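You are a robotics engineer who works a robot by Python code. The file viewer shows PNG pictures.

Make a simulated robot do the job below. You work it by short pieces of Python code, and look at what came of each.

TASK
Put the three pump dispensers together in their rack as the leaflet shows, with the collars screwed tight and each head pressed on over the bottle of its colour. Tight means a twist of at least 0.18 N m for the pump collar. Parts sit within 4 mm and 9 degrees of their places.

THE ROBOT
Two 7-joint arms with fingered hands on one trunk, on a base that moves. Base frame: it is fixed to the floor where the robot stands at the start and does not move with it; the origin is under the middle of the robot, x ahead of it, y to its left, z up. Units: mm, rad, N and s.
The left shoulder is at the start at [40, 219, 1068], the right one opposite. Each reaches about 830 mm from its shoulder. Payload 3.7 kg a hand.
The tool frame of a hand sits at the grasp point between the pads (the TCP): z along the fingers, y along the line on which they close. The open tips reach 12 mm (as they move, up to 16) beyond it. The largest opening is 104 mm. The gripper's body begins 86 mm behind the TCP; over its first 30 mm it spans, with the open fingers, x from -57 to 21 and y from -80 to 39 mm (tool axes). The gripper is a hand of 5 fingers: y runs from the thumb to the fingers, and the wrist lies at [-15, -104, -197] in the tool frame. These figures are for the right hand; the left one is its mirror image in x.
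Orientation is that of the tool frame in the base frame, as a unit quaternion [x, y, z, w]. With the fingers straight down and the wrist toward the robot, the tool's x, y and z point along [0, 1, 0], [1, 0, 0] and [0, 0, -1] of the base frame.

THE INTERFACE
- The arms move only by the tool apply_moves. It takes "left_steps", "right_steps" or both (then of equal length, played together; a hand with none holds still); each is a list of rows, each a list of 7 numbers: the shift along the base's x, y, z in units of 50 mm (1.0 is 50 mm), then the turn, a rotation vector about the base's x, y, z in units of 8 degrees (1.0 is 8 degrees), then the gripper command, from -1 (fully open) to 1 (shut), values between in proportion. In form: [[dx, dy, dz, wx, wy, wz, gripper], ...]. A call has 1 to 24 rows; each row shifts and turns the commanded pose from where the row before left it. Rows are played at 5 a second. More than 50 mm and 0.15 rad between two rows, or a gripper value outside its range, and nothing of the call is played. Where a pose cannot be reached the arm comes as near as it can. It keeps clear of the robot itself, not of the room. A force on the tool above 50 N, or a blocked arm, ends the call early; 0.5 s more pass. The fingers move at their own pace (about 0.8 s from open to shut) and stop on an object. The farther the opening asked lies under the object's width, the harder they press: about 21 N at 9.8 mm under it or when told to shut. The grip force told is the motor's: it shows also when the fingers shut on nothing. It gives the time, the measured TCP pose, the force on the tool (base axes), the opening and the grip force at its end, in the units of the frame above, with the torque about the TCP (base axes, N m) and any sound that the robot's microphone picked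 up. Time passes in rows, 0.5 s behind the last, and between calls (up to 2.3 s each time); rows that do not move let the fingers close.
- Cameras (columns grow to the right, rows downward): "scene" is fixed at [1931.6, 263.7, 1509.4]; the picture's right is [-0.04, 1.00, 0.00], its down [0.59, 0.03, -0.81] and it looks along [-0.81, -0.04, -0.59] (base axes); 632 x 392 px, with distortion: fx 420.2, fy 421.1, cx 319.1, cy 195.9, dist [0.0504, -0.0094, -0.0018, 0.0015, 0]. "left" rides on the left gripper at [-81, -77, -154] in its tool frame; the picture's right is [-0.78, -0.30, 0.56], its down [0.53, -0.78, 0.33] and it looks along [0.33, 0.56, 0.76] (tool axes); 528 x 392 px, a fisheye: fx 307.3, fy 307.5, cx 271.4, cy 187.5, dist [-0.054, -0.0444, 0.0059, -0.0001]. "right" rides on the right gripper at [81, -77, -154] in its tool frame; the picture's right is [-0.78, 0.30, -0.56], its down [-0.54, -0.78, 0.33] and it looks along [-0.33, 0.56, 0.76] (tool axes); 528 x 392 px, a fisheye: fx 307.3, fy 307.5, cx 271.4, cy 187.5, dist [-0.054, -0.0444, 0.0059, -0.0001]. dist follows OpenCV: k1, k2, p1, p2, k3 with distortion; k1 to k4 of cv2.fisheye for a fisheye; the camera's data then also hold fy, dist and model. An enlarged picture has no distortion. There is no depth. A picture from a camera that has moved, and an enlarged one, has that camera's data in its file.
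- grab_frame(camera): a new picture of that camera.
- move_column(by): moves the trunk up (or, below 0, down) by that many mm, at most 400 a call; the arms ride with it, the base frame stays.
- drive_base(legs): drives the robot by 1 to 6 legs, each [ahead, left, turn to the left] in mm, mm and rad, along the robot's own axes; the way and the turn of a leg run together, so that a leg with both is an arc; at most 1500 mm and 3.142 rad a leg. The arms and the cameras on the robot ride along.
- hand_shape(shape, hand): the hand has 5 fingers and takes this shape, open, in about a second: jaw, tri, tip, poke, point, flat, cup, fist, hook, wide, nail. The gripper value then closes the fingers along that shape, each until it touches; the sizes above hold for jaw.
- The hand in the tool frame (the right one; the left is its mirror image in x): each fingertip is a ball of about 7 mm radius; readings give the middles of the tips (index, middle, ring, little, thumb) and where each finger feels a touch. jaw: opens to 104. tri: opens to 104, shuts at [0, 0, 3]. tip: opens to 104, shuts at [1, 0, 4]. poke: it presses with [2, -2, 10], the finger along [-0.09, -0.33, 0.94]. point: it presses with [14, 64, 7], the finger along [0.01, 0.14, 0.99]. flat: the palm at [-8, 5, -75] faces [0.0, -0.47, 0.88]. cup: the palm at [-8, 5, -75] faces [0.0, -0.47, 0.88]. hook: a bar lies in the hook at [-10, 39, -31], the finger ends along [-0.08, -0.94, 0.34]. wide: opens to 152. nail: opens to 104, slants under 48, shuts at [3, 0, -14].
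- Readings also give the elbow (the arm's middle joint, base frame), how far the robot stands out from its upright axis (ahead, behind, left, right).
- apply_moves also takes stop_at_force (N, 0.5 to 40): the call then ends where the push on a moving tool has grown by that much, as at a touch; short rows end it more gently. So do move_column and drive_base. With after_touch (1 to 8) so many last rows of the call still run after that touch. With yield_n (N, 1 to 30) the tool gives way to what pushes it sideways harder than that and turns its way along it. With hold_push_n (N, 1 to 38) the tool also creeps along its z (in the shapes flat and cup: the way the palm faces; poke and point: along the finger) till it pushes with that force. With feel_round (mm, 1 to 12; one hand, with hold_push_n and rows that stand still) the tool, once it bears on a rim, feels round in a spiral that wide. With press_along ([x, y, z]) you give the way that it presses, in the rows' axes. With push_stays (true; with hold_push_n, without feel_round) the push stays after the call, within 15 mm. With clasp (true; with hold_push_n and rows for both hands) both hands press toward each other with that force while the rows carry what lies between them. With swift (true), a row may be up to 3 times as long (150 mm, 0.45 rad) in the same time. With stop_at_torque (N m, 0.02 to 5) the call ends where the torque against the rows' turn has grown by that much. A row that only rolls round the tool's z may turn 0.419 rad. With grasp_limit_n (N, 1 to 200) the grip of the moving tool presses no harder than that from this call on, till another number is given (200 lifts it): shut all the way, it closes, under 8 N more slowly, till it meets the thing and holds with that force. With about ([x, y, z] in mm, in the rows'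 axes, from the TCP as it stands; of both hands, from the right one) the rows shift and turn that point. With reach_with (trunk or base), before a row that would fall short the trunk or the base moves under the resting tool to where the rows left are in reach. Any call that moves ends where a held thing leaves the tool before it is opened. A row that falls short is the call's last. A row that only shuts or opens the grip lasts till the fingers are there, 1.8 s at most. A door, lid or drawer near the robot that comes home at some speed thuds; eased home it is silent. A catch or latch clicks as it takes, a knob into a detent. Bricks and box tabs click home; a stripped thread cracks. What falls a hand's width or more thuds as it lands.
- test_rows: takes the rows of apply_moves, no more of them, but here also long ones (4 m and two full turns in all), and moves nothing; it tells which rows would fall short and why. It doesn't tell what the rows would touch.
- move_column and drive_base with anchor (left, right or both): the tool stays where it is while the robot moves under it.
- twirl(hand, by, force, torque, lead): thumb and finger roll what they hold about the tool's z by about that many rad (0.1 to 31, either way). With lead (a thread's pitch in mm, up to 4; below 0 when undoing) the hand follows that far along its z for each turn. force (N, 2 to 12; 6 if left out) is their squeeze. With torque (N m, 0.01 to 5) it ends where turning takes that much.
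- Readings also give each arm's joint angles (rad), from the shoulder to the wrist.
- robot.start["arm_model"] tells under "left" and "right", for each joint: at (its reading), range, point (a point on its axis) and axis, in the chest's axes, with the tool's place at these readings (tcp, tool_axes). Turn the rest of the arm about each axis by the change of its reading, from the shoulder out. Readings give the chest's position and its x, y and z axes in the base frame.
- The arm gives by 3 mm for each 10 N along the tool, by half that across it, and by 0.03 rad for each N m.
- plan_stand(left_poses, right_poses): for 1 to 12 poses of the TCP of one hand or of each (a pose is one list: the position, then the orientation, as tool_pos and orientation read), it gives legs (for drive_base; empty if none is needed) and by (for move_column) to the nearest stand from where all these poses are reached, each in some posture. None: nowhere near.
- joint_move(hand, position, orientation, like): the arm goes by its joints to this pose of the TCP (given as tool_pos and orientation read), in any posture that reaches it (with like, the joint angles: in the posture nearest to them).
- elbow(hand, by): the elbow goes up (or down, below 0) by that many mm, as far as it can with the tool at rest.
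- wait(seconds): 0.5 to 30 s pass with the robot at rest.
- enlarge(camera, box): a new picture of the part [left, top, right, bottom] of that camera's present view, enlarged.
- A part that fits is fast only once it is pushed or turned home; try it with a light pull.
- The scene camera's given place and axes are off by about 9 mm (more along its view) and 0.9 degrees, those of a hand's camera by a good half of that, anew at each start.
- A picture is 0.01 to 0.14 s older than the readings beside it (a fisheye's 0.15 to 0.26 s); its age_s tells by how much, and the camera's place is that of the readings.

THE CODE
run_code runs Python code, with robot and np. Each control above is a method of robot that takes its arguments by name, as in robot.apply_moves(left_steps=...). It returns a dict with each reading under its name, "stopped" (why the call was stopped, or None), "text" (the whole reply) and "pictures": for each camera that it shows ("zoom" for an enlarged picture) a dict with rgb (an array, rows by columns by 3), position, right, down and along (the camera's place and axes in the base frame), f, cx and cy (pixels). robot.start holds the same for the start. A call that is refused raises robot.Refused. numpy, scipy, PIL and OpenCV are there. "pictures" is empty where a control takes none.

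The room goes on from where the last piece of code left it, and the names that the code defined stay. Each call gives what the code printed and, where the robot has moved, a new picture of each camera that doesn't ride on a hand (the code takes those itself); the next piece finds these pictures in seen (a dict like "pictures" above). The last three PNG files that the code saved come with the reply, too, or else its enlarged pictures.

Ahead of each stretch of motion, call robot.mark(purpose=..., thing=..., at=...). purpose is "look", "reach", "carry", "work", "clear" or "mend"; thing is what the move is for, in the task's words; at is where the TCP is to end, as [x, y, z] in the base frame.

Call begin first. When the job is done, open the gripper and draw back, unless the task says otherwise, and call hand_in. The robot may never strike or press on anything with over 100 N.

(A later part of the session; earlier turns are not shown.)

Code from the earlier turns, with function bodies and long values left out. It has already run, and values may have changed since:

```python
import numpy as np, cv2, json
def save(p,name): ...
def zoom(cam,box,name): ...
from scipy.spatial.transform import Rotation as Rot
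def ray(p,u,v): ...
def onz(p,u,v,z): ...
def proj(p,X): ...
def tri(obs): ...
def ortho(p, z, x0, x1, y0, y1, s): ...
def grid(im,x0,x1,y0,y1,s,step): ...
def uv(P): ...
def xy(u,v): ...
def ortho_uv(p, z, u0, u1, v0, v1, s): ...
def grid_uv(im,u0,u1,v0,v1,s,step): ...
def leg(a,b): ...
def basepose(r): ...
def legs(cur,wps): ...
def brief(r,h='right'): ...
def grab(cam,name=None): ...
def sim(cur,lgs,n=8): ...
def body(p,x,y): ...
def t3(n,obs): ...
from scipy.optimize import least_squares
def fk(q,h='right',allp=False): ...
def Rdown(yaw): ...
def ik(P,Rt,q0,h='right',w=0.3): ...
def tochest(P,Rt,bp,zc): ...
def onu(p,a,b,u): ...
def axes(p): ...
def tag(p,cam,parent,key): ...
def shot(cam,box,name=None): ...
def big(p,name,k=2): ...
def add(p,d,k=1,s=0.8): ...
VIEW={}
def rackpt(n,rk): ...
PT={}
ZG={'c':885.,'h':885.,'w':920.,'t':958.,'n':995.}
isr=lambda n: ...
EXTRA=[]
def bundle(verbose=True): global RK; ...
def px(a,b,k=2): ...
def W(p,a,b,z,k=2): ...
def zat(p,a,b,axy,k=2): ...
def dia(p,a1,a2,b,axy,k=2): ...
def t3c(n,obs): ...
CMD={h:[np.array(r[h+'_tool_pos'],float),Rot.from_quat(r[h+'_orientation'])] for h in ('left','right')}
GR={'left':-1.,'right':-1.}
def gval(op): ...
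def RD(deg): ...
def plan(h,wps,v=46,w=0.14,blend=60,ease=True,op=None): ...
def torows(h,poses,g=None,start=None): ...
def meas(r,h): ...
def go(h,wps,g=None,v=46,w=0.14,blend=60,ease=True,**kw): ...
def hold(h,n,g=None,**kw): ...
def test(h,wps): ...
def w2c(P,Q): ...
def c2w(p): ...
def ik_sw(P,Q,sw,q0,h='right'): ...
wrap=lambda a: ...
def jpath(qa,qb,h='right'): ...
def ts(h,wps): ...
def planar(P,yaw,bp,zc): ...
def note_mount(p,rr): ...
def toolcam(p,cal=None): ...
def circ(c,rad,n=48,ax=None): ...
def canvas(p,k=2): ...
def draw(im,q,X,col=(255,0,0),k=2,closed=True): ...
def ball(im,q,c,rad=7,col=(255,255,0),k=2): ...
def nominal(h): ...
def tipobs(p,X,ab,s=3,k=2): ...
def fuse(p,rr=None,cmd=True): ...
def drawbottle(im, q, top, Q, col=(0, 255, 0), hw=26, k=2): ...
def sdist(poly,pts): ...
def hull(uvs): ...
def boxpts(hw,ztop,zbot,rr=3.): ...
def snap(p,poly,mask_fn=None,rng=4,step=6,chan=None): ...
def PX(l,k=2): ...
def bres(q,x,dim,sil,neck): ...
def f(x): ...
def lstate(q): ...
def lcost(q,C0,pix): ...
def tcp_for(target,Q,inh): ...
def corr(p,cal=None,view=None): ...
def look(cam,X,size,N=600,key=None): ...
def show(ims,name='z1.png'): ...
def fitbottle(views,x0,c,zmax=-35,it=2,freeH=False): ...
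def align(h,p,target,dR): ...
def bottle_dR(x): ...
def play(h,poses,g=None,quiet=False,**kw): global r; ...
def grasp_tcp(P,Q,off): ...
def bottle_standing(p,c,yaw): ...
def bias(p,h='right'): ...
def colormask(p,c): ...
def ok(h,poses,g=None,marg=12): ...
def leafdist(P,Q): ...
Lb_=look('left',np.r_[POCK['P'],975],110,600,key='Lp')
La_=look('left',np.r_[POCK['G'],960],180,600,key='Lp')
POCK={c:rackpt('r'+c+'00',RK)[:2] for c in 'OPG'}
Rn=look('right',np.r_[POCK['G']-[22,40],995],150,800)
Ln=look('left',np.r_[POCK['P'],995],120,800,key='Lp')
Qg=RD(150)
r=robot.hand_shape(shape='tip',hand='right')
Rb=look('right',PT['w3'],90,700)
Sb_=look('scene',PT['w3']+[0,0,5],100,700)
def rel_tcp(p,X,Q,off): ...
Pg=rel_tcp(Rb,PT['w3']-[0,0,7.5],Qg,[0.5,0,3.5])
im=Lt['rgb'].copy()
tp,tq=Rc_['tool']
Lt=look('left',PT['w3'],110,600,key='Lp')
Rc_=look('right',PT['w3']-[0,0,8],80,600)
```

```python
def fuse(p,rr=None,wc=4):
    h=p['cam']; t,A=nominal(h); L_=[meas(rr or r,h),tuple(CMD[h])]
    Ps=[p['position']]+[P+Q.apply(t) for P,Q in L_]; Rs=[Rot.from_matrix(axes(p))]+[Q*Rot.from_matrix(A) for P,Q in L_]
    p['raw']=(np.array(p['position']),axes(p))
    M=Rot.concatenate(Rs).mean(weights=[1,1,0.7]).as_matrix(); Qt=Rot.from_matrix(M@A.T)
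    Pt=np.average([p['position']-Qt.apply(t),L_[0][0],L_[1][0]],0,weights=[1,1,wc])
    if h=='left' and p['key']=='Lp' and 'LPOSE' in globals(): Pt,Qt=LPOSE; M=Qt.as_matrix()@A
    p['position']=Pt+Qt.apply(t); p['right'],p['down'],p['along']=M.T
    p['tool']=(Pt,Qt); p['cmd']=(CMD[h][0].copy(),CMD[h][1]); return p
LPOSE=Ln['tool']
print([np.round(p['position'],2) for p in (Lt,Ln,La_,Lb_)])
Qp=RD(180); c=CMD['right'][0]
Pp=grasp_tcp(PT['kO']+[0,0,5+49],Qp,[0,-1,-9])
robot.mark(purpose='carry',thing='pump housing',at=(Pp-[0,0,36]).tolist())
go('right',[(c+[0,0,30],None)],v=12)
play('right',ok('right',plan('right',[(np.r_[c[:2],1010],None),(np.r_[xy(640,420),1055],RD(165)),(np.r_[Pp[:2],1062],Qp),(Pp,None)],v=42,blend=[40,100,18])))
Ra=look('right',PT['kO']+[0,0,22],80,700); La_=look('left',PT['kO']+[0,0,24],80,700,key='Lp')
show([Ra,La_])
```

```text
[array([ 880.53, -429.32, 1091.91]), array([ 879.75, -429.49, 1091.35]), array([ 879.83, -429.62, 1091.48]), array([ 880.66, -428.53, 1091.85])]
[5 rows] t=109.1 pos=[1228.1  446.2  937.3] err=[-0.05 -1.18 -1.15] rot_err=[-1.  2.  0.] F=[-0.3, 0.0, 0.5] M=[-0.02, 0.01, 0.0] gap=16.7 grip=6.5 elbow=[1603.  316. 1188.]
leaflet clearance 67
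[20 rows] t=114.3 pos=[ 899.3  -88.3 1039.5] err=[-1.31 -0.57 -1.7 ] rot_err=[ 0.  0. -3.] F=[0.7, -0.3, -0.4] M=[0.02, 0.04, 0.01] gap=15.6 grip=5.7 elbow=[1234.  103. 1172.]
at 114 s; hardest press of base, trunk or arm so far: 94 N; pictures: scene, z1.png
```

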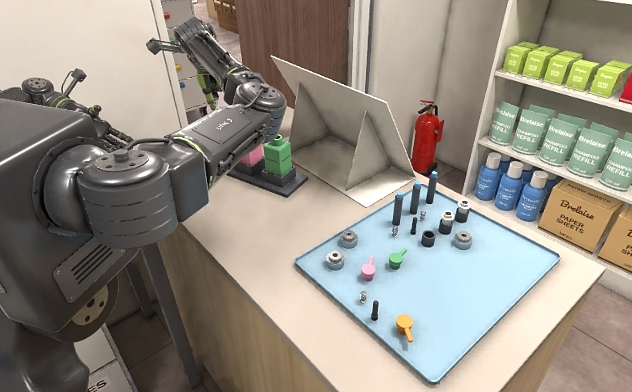

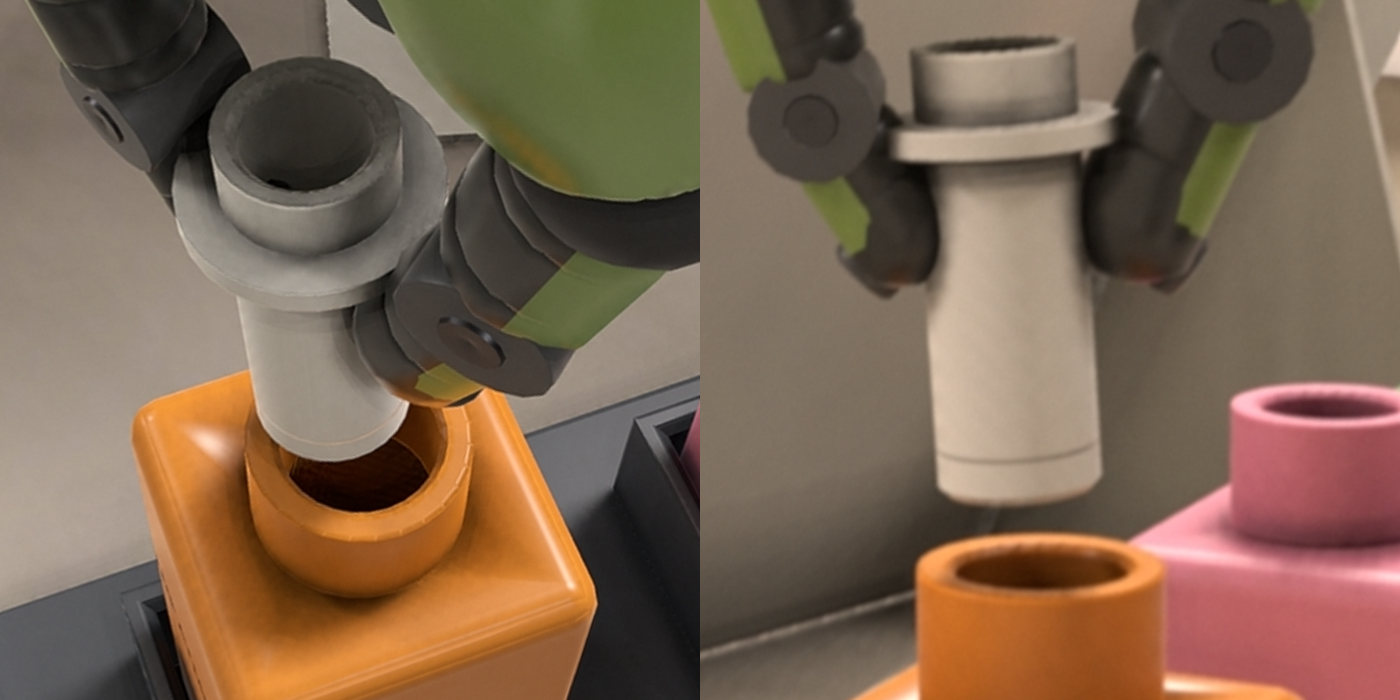

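```python
def Qof(x): return Rot.from_rotvec([x[3],x[4],0])
def fitcirc(obs,x0,prior=None,radii=None):
    """obs: (pic, radius, local z, points); pose x = xyz of the local origin, tilt x, tilt y"""
    qs={id(o[0]):corr(o[0]) for o in obs}
    def f(x):
        Q=Qof(x); res=[sdist(proj(qs[id(p)],x[:3]+Q.apply(circ([0,0,z],rad,72))),np.array(pts,float)) for p,rad,z,pts in obs]
        if prior is not None: res.append((x-x0)/np.array(prior))
        return np.concatenate(res)
    s=least_squares(f,x0,x_scale=[1,1,1,.03,.03],loss='soft_l1',f_scale=1.5); return s.x,s.fun
# model: dict(cyl=[(r,z0,z1)], rims=[(r,z)])
def contours(M,q,x):
    Q=Qof(x); C=[]
    for rad,z0,z1 in M['cyl']: C.append(hull(proj(q,x[:3]+Q.apply(np.r_[circ([0,0,z0],rad,60),circ([0,0,z1],rad,60)]))))
    for rad,z in M.get('rims',[]): C.append(proj(q,x[:3]+Q.apply(circ([0,0,z],rad,60))))
    return C
def track(M,views,x0,rngs=(6,3),prior=(3,3,3,.1,.1),occ=None,step=5):
    x=np.array(x0,float); qs=[corr(p) for p in views]; nc=len(M['cyl'])
    for rng in rngs:
        E=[]
        for vi,(p,q) in enumerate(zip(views,qs)):
            C=contours(M,q,x); C32=[c.astype(np.float32) for c in C]; O=[c.astype(np.float32) for c in occ[vi]] if occ else []
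            for i,c in enumerate(C):
                if i in M.get('skip',()): continue
                oth=[C32[j] for j in range(nc) if j!=i] if i<nc else [C32[j] for j in range(nc) if M['cyl'][j][2]>M['rims'][i-nc][1]+0.1]
                mk=lambda a:all(cv2.pointPolygonTest(o,(float(a[0]),float(a[1])),True)<-2 for o in oth+O)
                e=snap(p,c,mk,rng,step)
                if len(e): E.append((vi,i,e))
        def f(x):
            Cs=[contours(M,q,x) for q in qs]
            return np.concatenate([sdist(Cs[vi][i],e) for vi,i,e in E]+[(x-x0)/np.array(prior)])
        s=least_squares(f,x,x_scale=[1,1,1,.03,.03],loss='cauchy',f_scale=1.,max_nfev=15); x=s.x
    return x,float(np.median(np.abs(s.fun[:-5]))),E
def overlay(views,items):
    ims=[p['rgb'].copy() for p in views]
    for M,x,col in items:
        for im,p in zip(ims,views):
            for c in contours(M,corr(p),x): cv2.polylines(im,[np.round(c*16).astype(np.int32)],True,col,1,cv2.LINE_AA,4)
    return ims
# free fit of the sizes, once
qa,qb=corr(Ra),corr(La_)
def f(y):
    x=y[:5];Q=Qof(x);n=y[5:8];rt,rb,H,rn,ri=y[8:]
    c=lambda q,o,Q,rad,z,pts:sdist(proj(q,o+Q.apply(circ([0,0,z],rad,72))),np.array(pts,float)); I=Rot.identity()
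    return np.r_[c(qa,x[:3],Q,rt,H,[(208,131),(303,57),(400,135),(305,209)]),c(qb,x[:3],Q,rt,H,[(211,55),(375,44),(293,38)]),c(qa,x[:3],Q,rb,0,[(257,415),(332,461),(406,412)]),c(qb,x[:3],Q,rb,0,[(238,487),(402,477),(322,504)]),
      c(qa,n,I,rn,0,[(246,440),(472,432)]),c(qa,n,I,ri,0,[(358,512),(447,435),(277,455)]),c(qb,n,I,rn,0,[(216,563),(466,563),(341,533)]),c(qb,n,I,ri,0,[(255,567),(428,567),(341,590)])]
s=least_squares(f,np.r_[PT['kO']+[0,0,8],0,0,PT['kO'],9.3,9.4,50,14.3,10.3]); y=s.x; print(y,np.degrees(y[3:5]),np.sqrt((s.fun**2).mean()))
HOUS=dict(cyl=[(y[9],0,y[10]-11.3),(13.9,y[10]-11.3,y[10]-8.3),(y[8],y[10]-8.3,y[10])],rims=[(y[8],y[10])])
NECK=dict(cyl=[(y[11],-17,0)],rims=[(y[12],0)])
xh,m1,_=track(HOUS,[Ra,La_],y[:5]); occ=[contours(HOUS,q,xh) for q in (qa,qb)]
xn,m2,_=track(NECK,[Ra,La_],np.r_[y[5:8],0,0],prior=(3,3,3,.002,.002),occ=occ)
print(xh,np.degrees(xh[3:]),m1,xn,m2)
show(overlay([Ra,La_],[(HOUS,xh,(255,0,0)),(NECK,xn,(0,255,255))]))
```

```text
[ 899.22  -86.9  1005.6     0.01   -0.05  901.85  -84.77  995.88    9.54
    9.67   50.12   14.44   11.11] [ 0.77 -2.89] 2.349766222355324
[ 899.14  -86.51 1005.89    0.03   -0.04] [ 1.48 -2.5 ] 0.6360955930088645 [901.56 -84.91 995.55   0.     0.  ] 0.9299739485295954
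at 114 s; hardest press of base, trunk or arm so far: 94 N; pictures: z1.png
```

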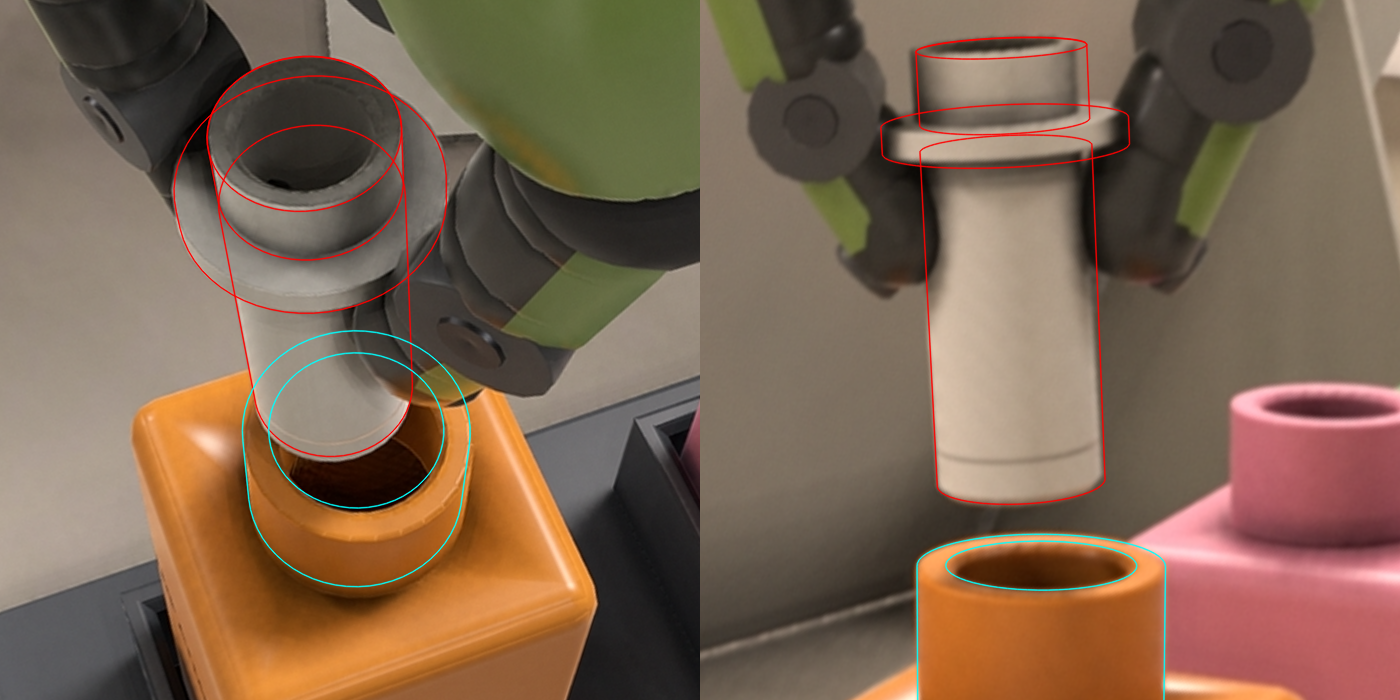

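```python
HOUS=dict(cyl=[(9.45,0,38.9),(13.9,38.9,41.9),(9.45,41.9,50.1)],rims=[(9.45,50.1)])
NECK=dict(cyl=[(14.3,-18.5,0)],rims=[(14.3,0)])
def fingerocc(p,q=None):
    """outlines of the two pinching fingers in picture p"""
    P,Q=RT if p['cam']!='right' else p['tool']; q=q or corr(p); out=[]
    for i,sg in ((0,1),(4,-1)):
        t=np.array(r['right_fingertips'][i]); pts=[]
        for c,rad in ((t,8.2),(t+[0,9*sg,-17],11.5),(t+[0,16*sg,-42],12)):
            X=P+Q.apply(c); d=X-q['position']; pts.append(circ(X,rad,16,Rot.align_vectors([d/np.linalg.norm(d)],[[0,0,1]])[0]))
        out.append(hull(proj(q,np.concatenate(pts))))
    return out
def track2(objs,views,rngs=(7,4,2.5),step=5,shift=0.8,fing=True):
    """objs: list of (model, x0, prior); earlier ones hide later ones; views[0] (right hand) may shift"""
    global RT
    RT=views[0]['tool']
    X0=np.concatenate([o[1] for o in objs]+[np.zeros(3)]); PR=np.concatenate([o[2] for o in objs]+[np.full(3,shift)]); x=X0.copy(); q0=[corr(p) for p in views]
    def cams(x):
        q=dict(q0[0]); q['position']=q['position']+x[-3:]; return [q]+q0[1:]
    for rng in rngs:
        E=[]
        for vi,(p,q) in enumerate(zip(views,cams(x))):
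            O=[c.astype(np.float32) for c in fingerocc(p,q0[vi])] if fing else []
            for oi,(M,_,_) in enumerate(objs):
                nc=len(M['cyl']); C=contours(M,q,x[5*oi:5*oi+5]); C32=[c.astype(np.float32) for c in C]
                for i,c in enumerate(C):
                    if i in M.get('skip',()): continue
                    oth=[C32[j] for j in range(nc) if j!=i] if i<nc else [C32[j] for j in range(nc) if M['cyl'][j][2]>M['rims'][i-nc][1]+0.1]
                    e=snap(p,c,lambda a:all(cv2.pointPolygonTest(o,(float(a[0]),float(a[1])),True)<-2 for o in oth+O),rng,step)
                    if len(e): E.append((vi,oi,i,e))
                O+=C32[:nc]
        def f(x):
            qs=cams(x); Cs={}
            for vi,oi,i,e in E:
                if (vi,oi) not in Cs: Cs[vi,oi]=contours(objs[oi][0],qs[vi],x[5*oi:5*oi+5])
            return np.concatenate([sdist(Cs[vi,oi][i],e) for vi,oi,i,e in E]+[(x-X0)/PR])
        s=least_squares(f,x,x_scale=np.minimum(PR,1),loss='cauchy',f_scale=1.,max_nfev=12); x=s.x
    ims=[p['rgb'].copy() for p in views]
    for vi,q in enumerate(cams(x)):
        for oi,(M,_,_) in enumerate(objs):
            for c in contours(M,q,x[5*oi:5*oi+5]): cv2.polylines(ims[vi],[np.round(c*16).astype(np.int32)],True,[(255,0,0),(0,255,255),(255,255,0)][oi],1,cv2.LINE_AA,4)
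    xs=[x[5*i:5*i+5] for i in range(len(objs))]; med=float(np.median(np.abs(s.fun[:-len(x)])))
    print('  '+' | '.join(f'{v[:3]} tilt {np.degrees(v[3:]).round(1)}' for v in xs),'| shift',x[-3:],'med',round(med,2),'n',len(s.fun))
    return xs,med,ims
def sdist(poly,pts):
    A=poly;B=np.roll(poly,-1,0);AB=B-A; area=np.sum(A[:,0]*B[:,1]-A[:,1]*B[:,0]); D=np.asarray(pts,float)[:,None]-A[None]
    t=np.clip((D*AB).sum(2)/np.maximum((AB*AB).sum(1),1e-12),0,1); V_=D-t[...,None]*AB; d=np.linalg.norm(V_,axis=2); i=d.argmin(1); k=np.arange(len(i))
    return d[k,i]*np.sign((AB[i,1]*V_[k,i,0]-AB[i,0]*V_[k,i,1])*area)
FREE=(3,3,3,.1,.1); UPR=(2,2,1,.002,.002)
(xh,xn),med,ims=track2([(HOUS,xh,FREE),(NECK,xn,UPR)],[Ra,La_])
Pn,Qn=align('right',xh[:3],xn[:3]+[0,0,2.5],Qof(xh).inv())
go('right',[(Pn,Qn)],v=6,w=0.05,ease=False)
Ra=look('right',xn[:3]+[0,0,20],75,600); La_=look('left',xn[:3]+[0,0,20],75,600,key='Lp')
(xh,xn),med,ims=track2([(HOUS,np.r_[xn[:3]+[0,0,2.5],0,0],FREE),(NECK,xn,UPR)],[Ra,La_]); show(ims); print('offset',xh[:3]-xn[:3])
```

```text
[ 898.95  -87.65 1006.04] tilt [ 0.6 -3.4] | [901.36 -86.04 995.8 ] tilt [0.6 0.1] | shift [-1.25 -0.03 -0.69] med 0.48 n 718
[2 rows] t=115.3 pos=[ 903.3  -85.8 1031.9] err=[-1.8  -0.03 -1.39] rot_err=[-7. -3. -1.] F=[0.6, -0.4, 0.1] M=[0.0, -0.01, -0.02] gap=15.7 grip=5.7 elbow=[1242.  122. 1160.]
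  [902.57 -83.72 998.18] tilt [-0.2  0.1] | [901.24 -84.13 995.13] tilt [ 0.5 -0. ] | shift [-0.17  2.72 -1.09] med 0.38 n 576
offset [1.33 0.41 3.04]
at 115 s; hardest press of base, trunk or arm so far: 94 N; pictures: scene, z1.png
```

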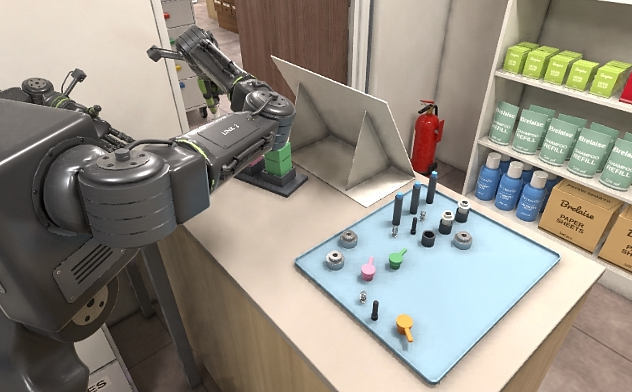

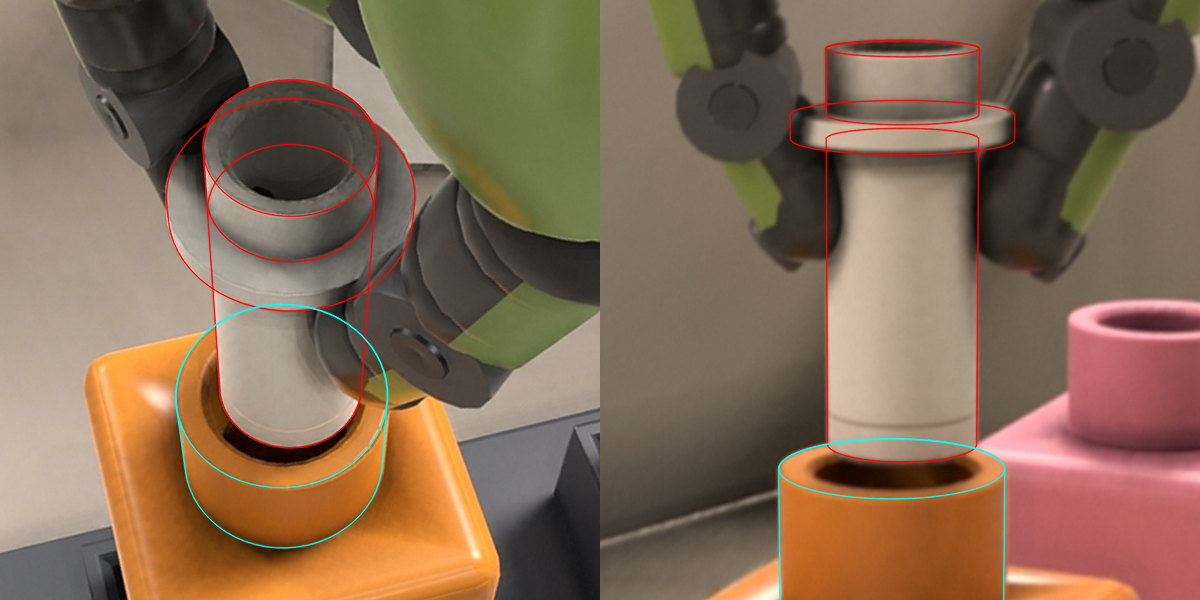

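```python
def pair(X,size=75,N=600): return [look('right',X,size,N),look('left',X,size,N,key='Lp')]
Pn,Qn=align('right',xh[:3],xn[:3]+[0,0,1.2],Rot.identity())
go('right',[(Pn,Qn)],v=6,ease=False)
vw=pair(xn[:3]+[0,0,20])
xn=np.r_[901.3,-86.5,995.7,0,0]
(xh,xn),med,ims=track2([(HOUS,np.r_[xn[:3]+[0,0,1.2],0,0],FREE),(NECK,xn,UPR)],vw); print('offset',xh[:3]-xn[:3])
```

```text
[1 rows] t=116.0 pos=[ 902.8  -87.6 1029.5] err=[-0.97 -1.42 -1.95] rot_err=[-7. -3.  0.] F=[-0.5, 0.2, -0.2] M=[-0.03, -0.01, 0.01] gap=15.7 grip=5.6 elbow=[1242.  116. 1161.]
  [901.57 -86.25 996.96] tilt [-1.4 -0.3] | [901.27 -84.72 995.41] tilt [ 0.3 -0. ] | shift [0.16 1.35 0.3 ] med 0.38 n 622
offset [ 0.3  -1.53  1.55]
at 116 s; hardest press of base, trunk or arm so far: 94 N; pictures: scene, 234_zoom.png, 236_zoom.png
```

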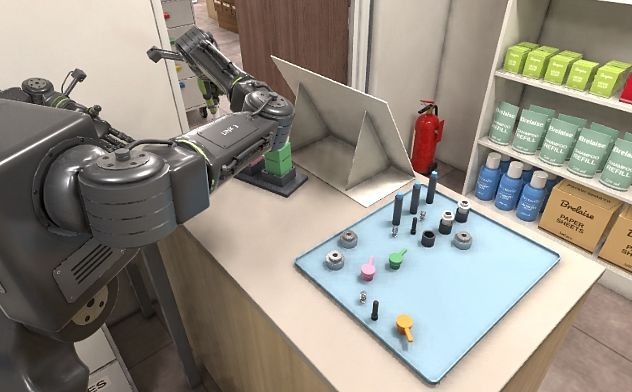

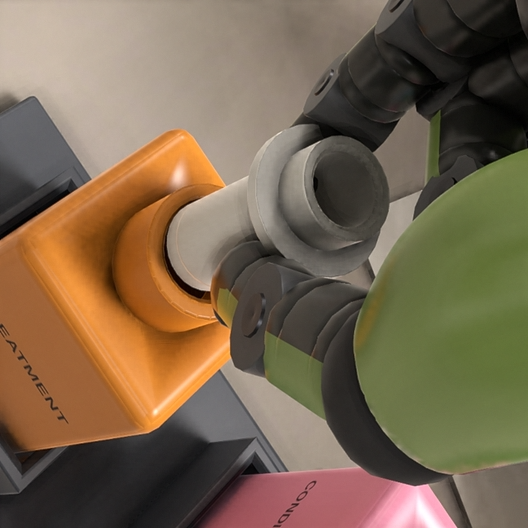

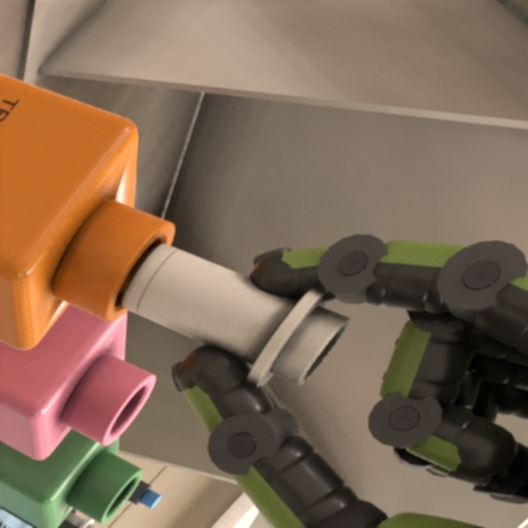

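```python
crop=lambda im,x0,y0,s,k=2:cv2.resize(im[y0:y0+s,x0:x0+s],None,fx=k,fy=k,interpolation=cv2.INTER_CUBIC)
show([crop(ims[0],140,260,300),crop(vw[0]['rgb'],140,260,300),crop(ims[1],150,280,300)])
```

```text
at 116 s; hardest press of base, trunk or arm so far: 94 N; pictures: z1.png
```

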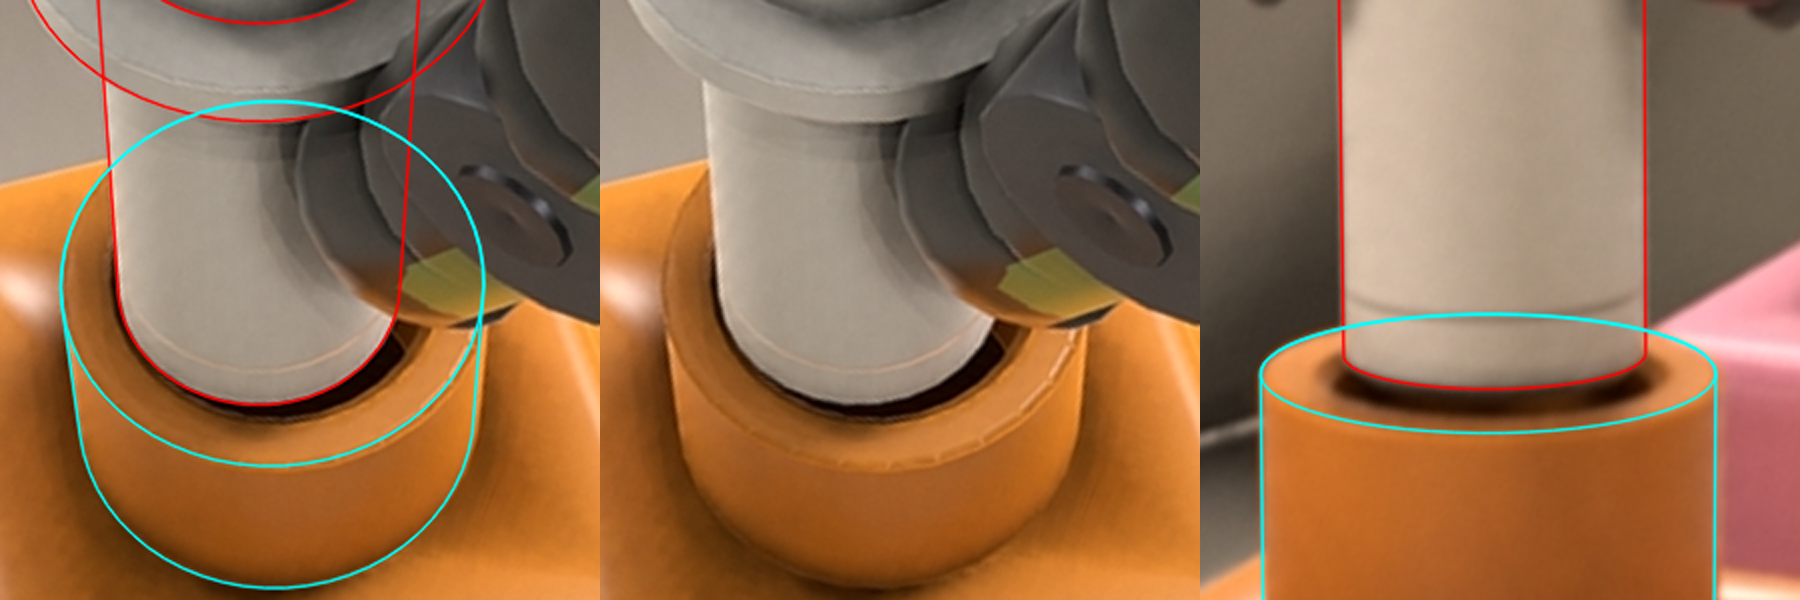

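```python
Pn=CMD['right'][0]+[-0.3,1.2,0]
go('right',[(Pn,None),(Pn-[0,0,25],None)],v=4,blend=0.3,ease=False,stop_at_force=3)
print('went down',Pn[2]-CMD['right'][0][2])
vw=pair(xn[:3]+[0,0,12],75,500); show(vw)
```

```text
[7 rows] t=117.7 pos=[ 902.8  -85.3 1007.8] err=[-0.67 -0.32  1.35] rot_err=[-7. -3.  0.] F=[0.6, -0.9, 1.5] M=[0.01, -0.05, 0.0] gap=14.6 grip=5.8 elbow=[1244.  119. 1148.]
went down 25.0
at 118 s; hardest press of base, trunk or arm so far: 94 N; pictures: scene, z1.png
```

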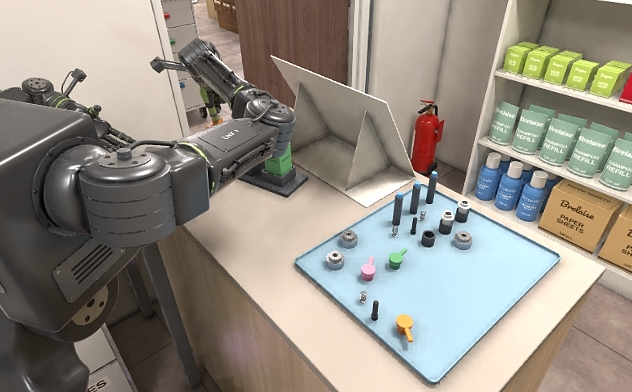

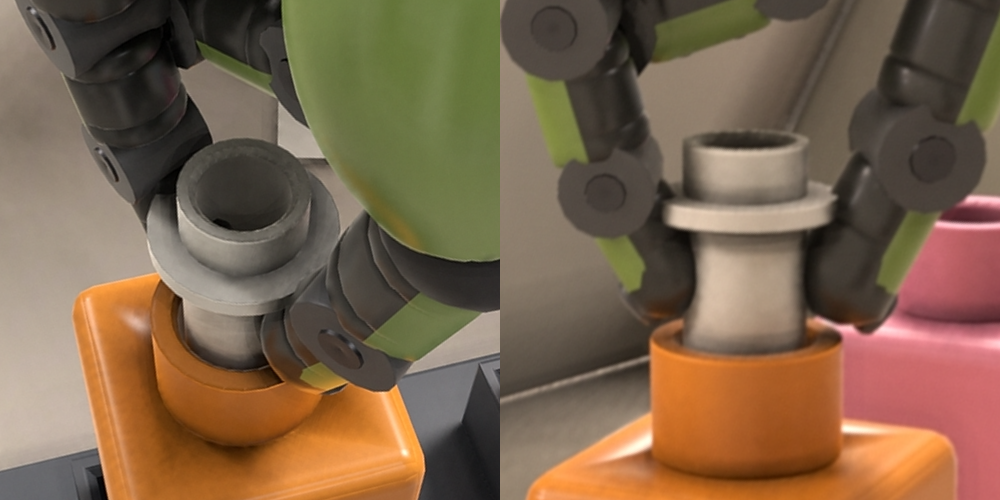

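```python
c=CMD['right'][0]
robot.mark(purpose='clear',thing='pump housing',at=(c+[0,0,3]).tolist())
play('right',[(c+[0,0,2.5],CMD['right'][1])]*2,g=gval(44))
vw=pair(xn[:3]+[0,0,8],75,500); show(vw)
```

```text
[2 rows] t=118.5 pos=[ 903.4  -85.2 1008.5] err=[-0.07 -0.22 -0.45] rot_err=[-6. -4. -1.] F=[-0.3, -0.1, 0.1] M=[-0.01, 0.03, 0.02] gap=30.5 grip=0.1 elbow=[1242.  119. 1149.]
at 119 s; hardest press of base, trunk or arm so far: 94 N; pictures: scene, z1.png
```

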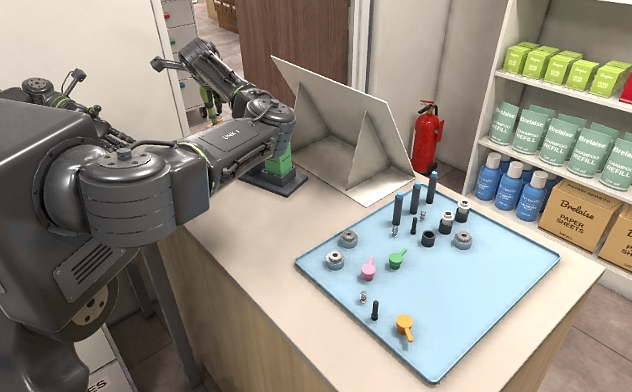

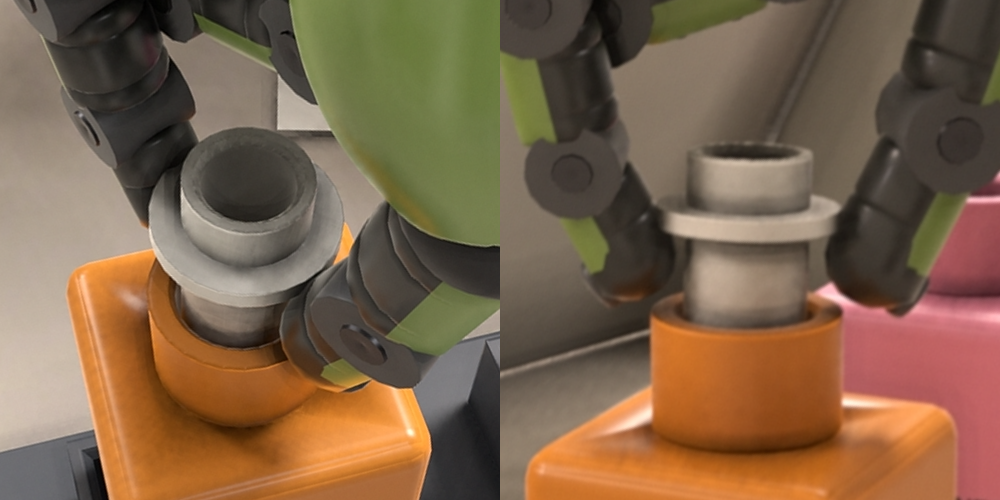

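```python
hold('right',1,g=gval(44))
vw=pair(xn[:3]+[0,0,5],60,500)
HSEAT=dict(cyl=[(13.9,0,3),(9.45,3,11.2)],rims=[(9.45,11.2)])
(xh,xn),med,ims=track2([(HSEAT,np.r_[xn[:3],0,0],FREE),(NECK,xn,UPR)],vw); show(vw+ims[1:]); print(xh[:3]-xn[:3])
```

```text
[1 rows] t=119.3 pos=[ 903.3  -85.2 1008.7] err=[-0.17 -0.22 -0.25] rot_err=[-7. -3. -1.] F=[0.0, 0.2, -0.4] M=[0.0, 0.02, -0.01] gap=44.1 grip=0.0 elbow=[1242.  119. 1149.]
  [902.01 -85.2  995.53] tilt [0.6 0.6] | [901.29 -84.7  995.5 ] tilt [-2.7  0.1] | shift [-0.73  0.36 -0.42] med 0.52 n 584
[ 0.72 -0.5   0.03]
at 119 s; hardest press of base, trunk or arm so far: 94 N; pictures: scene, z1.png
```

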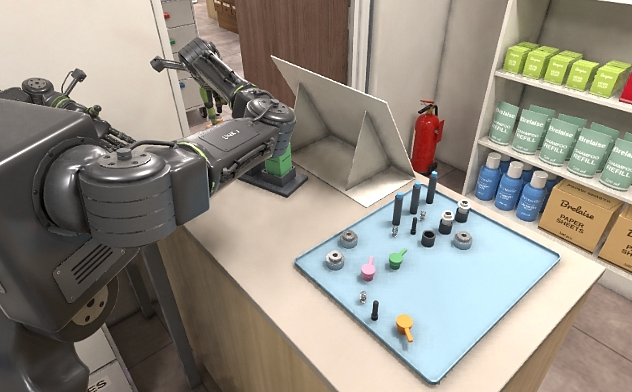

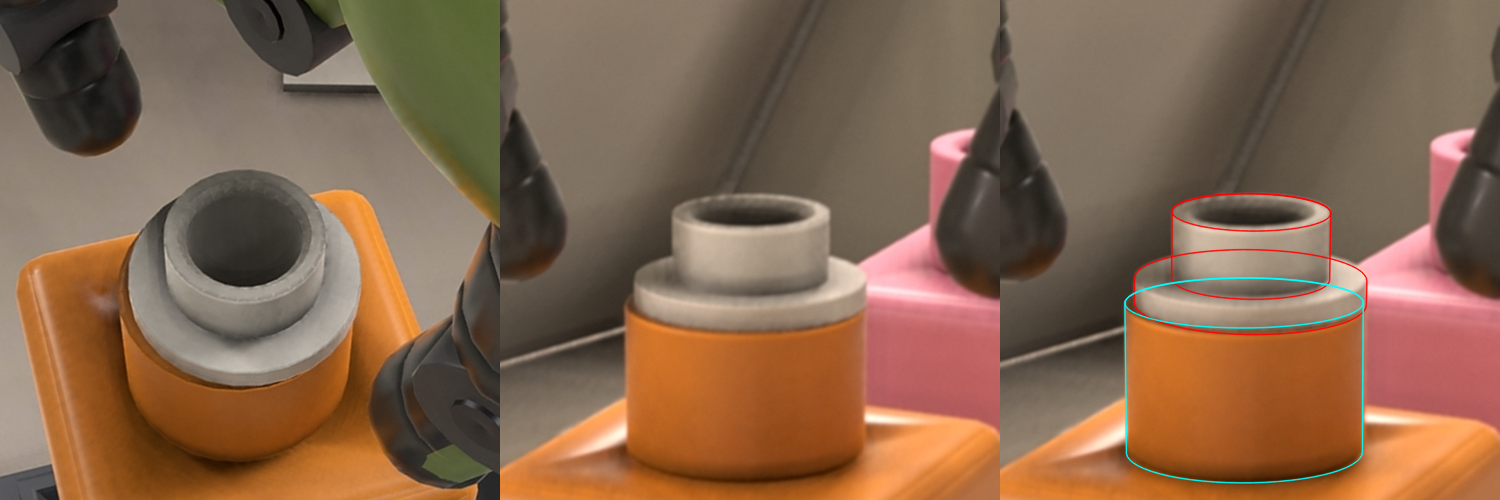

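```python
SEAT={'O':xh[:3]+[0,0,11.2]}
def locate(M,x0,size=80,N=600,cen=None,rngs=(12,6,3)):
    p=look('right',x0[:3] if cen is None else cen,size,N)
    (x,),med,ims=track2([(M,np.array(x0,float),(3,3,.02,.0005,.0005))],[p],rngs=rngs,shift=0.001)
    return x,med,p,ims[0]
HTOP=dict(cyl=[(13.9,-11.2,-8.2),(9.45,-8.2,0)],rims=[(9.45,0)])
def to_tray(P,Q,op,zt=1040,pre=24,via=(690,400),zv=None):
    c=CMD['right'][0]; z0=max(zt,c[2])
    wps=([(np.r_[c[:2],z0],None)] if z0>c[2]+1 else [])+[(np.r_[xy(*via),zv or z0],Rot.from_rotvec((Q*CMD['right'][1].inv()).as_rotvec()*0.5)*CMD['right'][1]),(np.r_[P[:2],max(1000,P[2]+pre+30)],Q),(P+[0,0,pre],None)]
    bl=([22] if z0>c[2]+1 else [])+[100,40]
    poses=ok('right',plan('right',wps,v=49,blend=bl)); g=[GR['right']]*3+[gval(op)]
    return play('right',poses,g=g)
def grip(n=6,minf=4):
    hold('right',2,g=1,grasp_limit_n=n)
    if r['right_gripper_force']<minf: hold('right',3,g=1)
    print('   tips',r['right_fingertips'][0],r['right_fingertips'][4],'touch',r.get('right_touch'))
    assert r['right_gripper_force']>=minf and r['right_finger_gap']>2.5
def to_rack(P,Q,zlift,zt,via=(640,420),v=44):
    c=CMD['right'][0]
    wps=[(np.r_[c[:2],zlift],None),(np.r_[xy(*via),zt],Rot.from_rotvec((Q*CMD['right'][1].inv()).as_rotvec()*0.5)*CMD['right'][1]),(np.r_[P[:2],zt],Q),(P,None)]
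    return play('right',ok('right',plan('right',wps,v=v,blend=[30,100,14])))
def get_housing(n,c):
    Qg=RD(150); Pg=grasp_tcp(PT[n]-[0,0,15.7],Qg,[0.3,0,3.5])
    robot.mark(purpose='reach',thing='pump housing',at=Pg.tolist())
    to_tray(Pg,Qg,44,pre=30)
    x,med,p,im=locate(HTOP,np.r_[PT[n],0,0]); assert med<1.0 and np.linalg.norm(x[:2]-PT[n][:2])<3
    Pg=grasp_tcp(x[:3]-[0,0,15.7],Qg,[0.3,0,3.5])+bias(p)*[1,1,0]
    go('right',[(Pg,Qg)],v=14,g=[gval(44),gval(44),gval(38),gval(34)])
    grip(6)
    Qp=RD(180); Pp=grasp_tcp(PT['k'+c]+[0,0,8],Qp,[0,0,35])
    robot.mark(purpose='carry',thing='pump housing',at=(Pp-[0,0,30]).tolist())
    go('right',[(Pg+[0,0,28],None)],v=14,ease=False,quiet=True)
    to_rack(Pp,Qp,1005,1058)
    return im
im0=get_housing('w2','P')
vw=pair(PT['kP']+[0,0,24],80)
(xh,xn),med,ims=track2([(HOUS,np.r_[PT['kP']+[0,0,8],0,0],FREE),(NECK,np.r_[PT['kP'],0,0],UPR)],vw,rngs=(20,12,6,3)); show([im0]+ims)
```

```text
leaflet clearance 66
[18 rows] t=124.0 pos=[1184.1  490.3  931.7] err=[-0.4  -0.84 -0.22] rot_err=[ 0.  0. -3.] F=[-0.9, 0.7, 0.3] M=[-0.01, 0.0, -0.02] gap=44.1 grip=0.1 elbow=[1546.  322. 1165.]
  [1182.83  491.17  914.13] tilt [0. 0.] | shift [ 0. -0. -0.] med 0.52 n 203
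[4 rows] t=125.3 pos=[1182.2  491.1  901.9] err=[-0.95 -0.68 -0.03] rot_err=[ 0.  0. -3.] F=[-0.2, 0.6, -0.4] M=[-0.01, 0.01, 0.0] gap=32.9 grip=0.2 elbow=[1541.  325. 1154.]
[2 rows] t=127.0 pos=[1182.4  490.9  901.6] err=[-0.75 -0.88 -0.33] rot_err=[ 0.  0. -3.] F=[-0.5, -0.3, -0.4] M=[0.0, 0.0, -0.01] gap=17.3 grip=6.0 elbow=[1540.  321. 1154.]
   tips [0.6, 12.3, 4.1] [0.4, -16.4, 1.1] touch [[1.5, 10.4, -3.2], None, None, None, [1.4, -12.4, -4.0]]
leaflet clearance 47
[18 rows] t=132.6 pos=[ 949.1    0.7 1039.2] err=[-0.3   0.53  0.  ] rot_err=[-3. -3. -1.] F=[0.1, 0.3, -0.2] M=[0.01, -0.02, -0.05] gap=17.3 grip=6.1 elbow=[1281.  190. 1158.]
  [ 951.84    1.13 1004.3 ] tilt [-1.1 -3.5] | [949.54   1.37 996.37] tilt [-1.5 -0. ] | shift [0.1  0.47 0.12] med 0.49 n 582
at 133 s; hardest press of base, trunk or arm so far: 94 N; pictures: scene, z1.png
```

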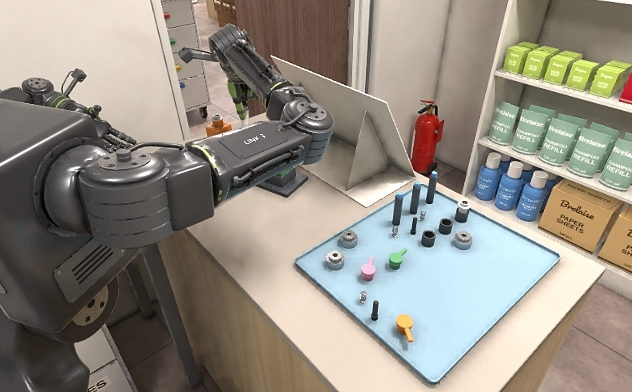

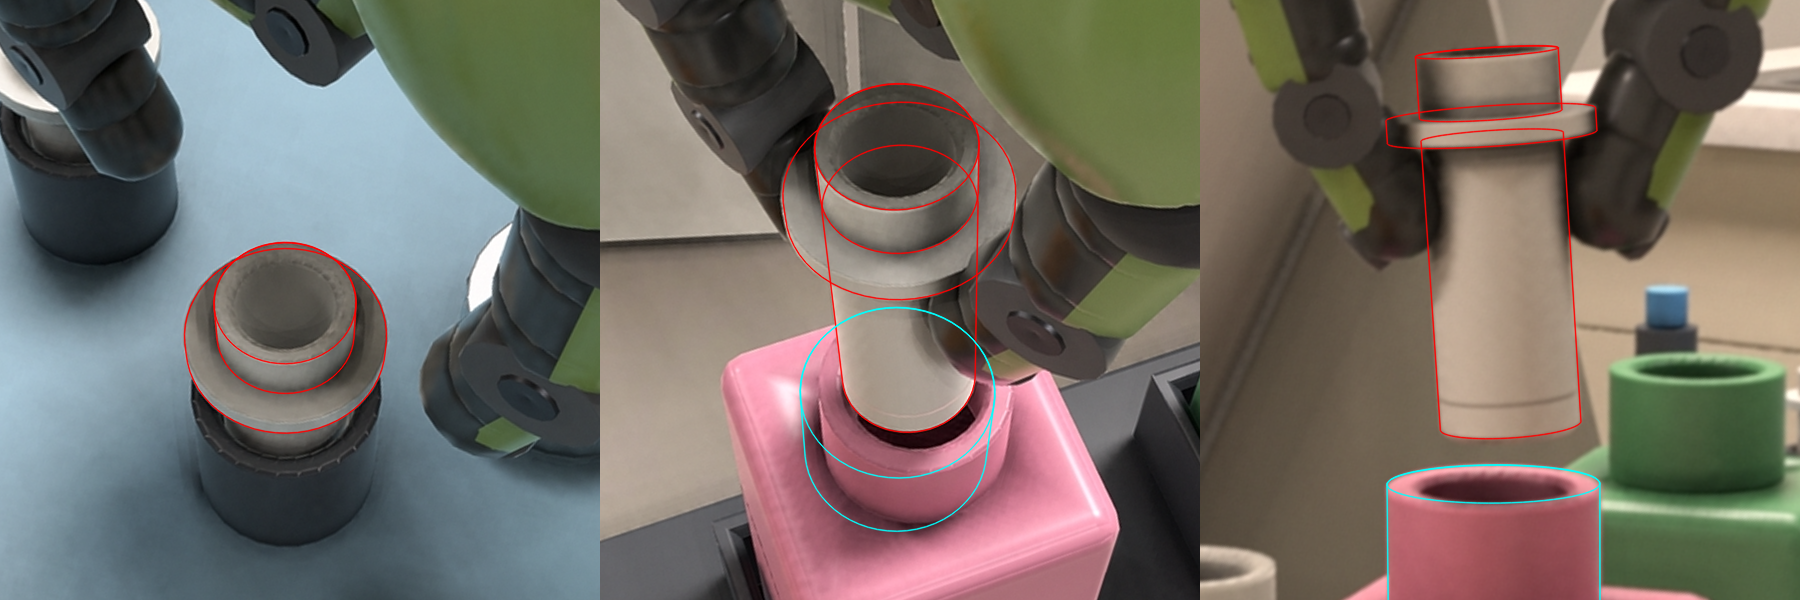

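```python
NECK=dict(cyl=[(14.3,-18.5,0)],rims=[(14.3,0),(10.75,0)])
print('prior neck in right view',proj(corr(vw[0]),PT['kP']))
Xn,e=tri([(corr(vw[0]),316,398),(corr(vw[1]),293,484)]); print(Xn,e)
UPR=(2,2,1,.0003,.0003)
(xh,xn),med,ims=track2([(HOUS,xh,FREE),(NECK,np.r_[Xn,0,0],UPR)],vw,rngs=(6,4,2.5)); show(ims)
```

```text
prior neck in right view [[293.66 392.69]]
[950.9    2.45 995.45] [1.3, 1.3]
  [ 951.87    1.5  1004.26] tilt [-1.  -3.5] | [950.33   4.65 995.3 ] tilt [ 0.2 -0. ] | shift [-0.04  0.99 -0.3 ] med 0.46 n 715
at 133 s; hardest press of base, trunk or arm so far: 94 N; pictures: z1.png
```

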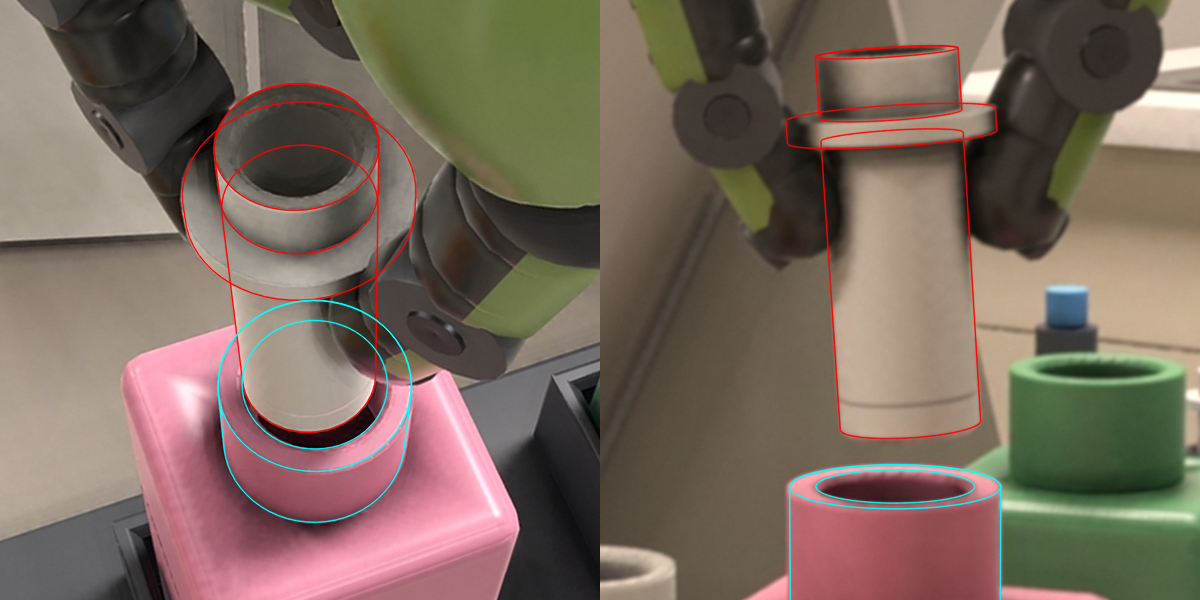

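```python
def servo(Mp,xh,Mt,xn,gap=2.0,tol=0.9,cen=20,size=75,tilt=True,nmax=3,pri=FREE,rngs=(10,6,3)):
    for it in range(nmax):
        dR=Qof(xh).inv() if tilt and (it==0 or np.linalg.norm(xh[3:])>0.03) else Rot.identity()
        Pn,Qn=align('right',xh[:3],xn[:3]+[0,0,gap],dR); t0=(dR*Qof(xh)).as_rotvec()[:2]
        go('right',[(Pn,Qn)],v=8,w=0.06,ease=False,quiet=True)
        vw=pair(xn[:3]+[0,0,cen],size)
        (xh,xn),med,ims=track2([(Mp,np.r_[xn[:3]+[0,0,gap],t0],pri),(Mt,xn,UPR)],vw,rngs=rngs)
        off=xh[:3]-xn[:3]; print('  offset',off)
        if med>0.9: show(ims); raise RuntimeError('poor fit')
        if np.linalg.norm(off[:2])<tol: break
    return xh,xn,ims,vw
def insert(xh,xn,depth,f=3,v=4,gain=0.85):
    off=xh[:3]-xn[:3]; Pn=CMD['right'][0]-np.r_[off[:2]*gain,0]
    go('right',[(Pn-[0,0,0.3],None),(Pn-[0,0,depth+off[2]],None)],v=v,blend=0.1,ease=False,stop_at_force=f)
    d=Pn[2]-CMD['right'][0][2]-off[2]; print('  depth',round(d,1)); return d
def finish_housing(c,xh,xn):
    xh,xn,ims,vw=servo(HOUS,xh,NECK,xn,tol=1.6)
    d=insert(xh,xn,22.5)
    if d<18: show(ims+[pair(xn[:3]+[0,0,15])[1]['rgb']]); raise RuntimeError('not in')
    p=CMD['right'][0]; robot.mark(purpose='clear',thing='pump housing',at=p.tolist())
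    hold('right',1,g=gval(44),quiet=True)
    vw=pair(xn[:3]+[0,0,5],60)
    (xh,xn),med,im2=track2([(HSEAT,np.r_[xn[:3],0,0],FREE),(NECK,xn,UPR)],vw); print('seat',xh[:3]-xn[:3],r['right_finger_gap'])
    SEAT[c]=xh[:3]+[0,0,11.2]; show(ims[:1]+im2)
finish_housing('P',xh,xn)
```

```text
[950.12   1.6  998.12] tilt [-0.1  0.2] | [949.94   4.1  995.33] tilt [ 0.3 -0. ] | shift [-0.08 -1.66  0.73] med 0.59 n 554
  offset [ 0.18 -2.51  2.79]
  [949.87   2.92 997.78] tilt [-1.6 -0.2] | [949.73   2.63 995.81] tilt [ 0.3 -0. ] | shift [ 1.04 -2.26  2.82] med 0.53 n 694
  offset [0.14 0.29 1.97]
[7 rows] t=135.5 pos=[ 948.1    5.2 1007.6] err=[-1.56  0.24  0.57] rot_err=[-8.  1. -3.] F=[0.0, -0.5, 1.1] M=[-0.03, -0.03, 0.03] gap=16.3 grip=6.2 elbow=[1287.  202. 1145.]
  depth 22.5
  [948.83  -2.25 996.29] tilt [-2.1  0.8] | [949.03  -2.06 997.3 ] tilt [ 0.3 -0. ] | shift [-2.21 -2.48 -2.43] med 0.84 n 643
seat [-0.2  -0.19 -1.  ] 44.6
at 137 s; hardest press of base, trunk or arm so far: 94 N; pictures: scene, z1.png
```

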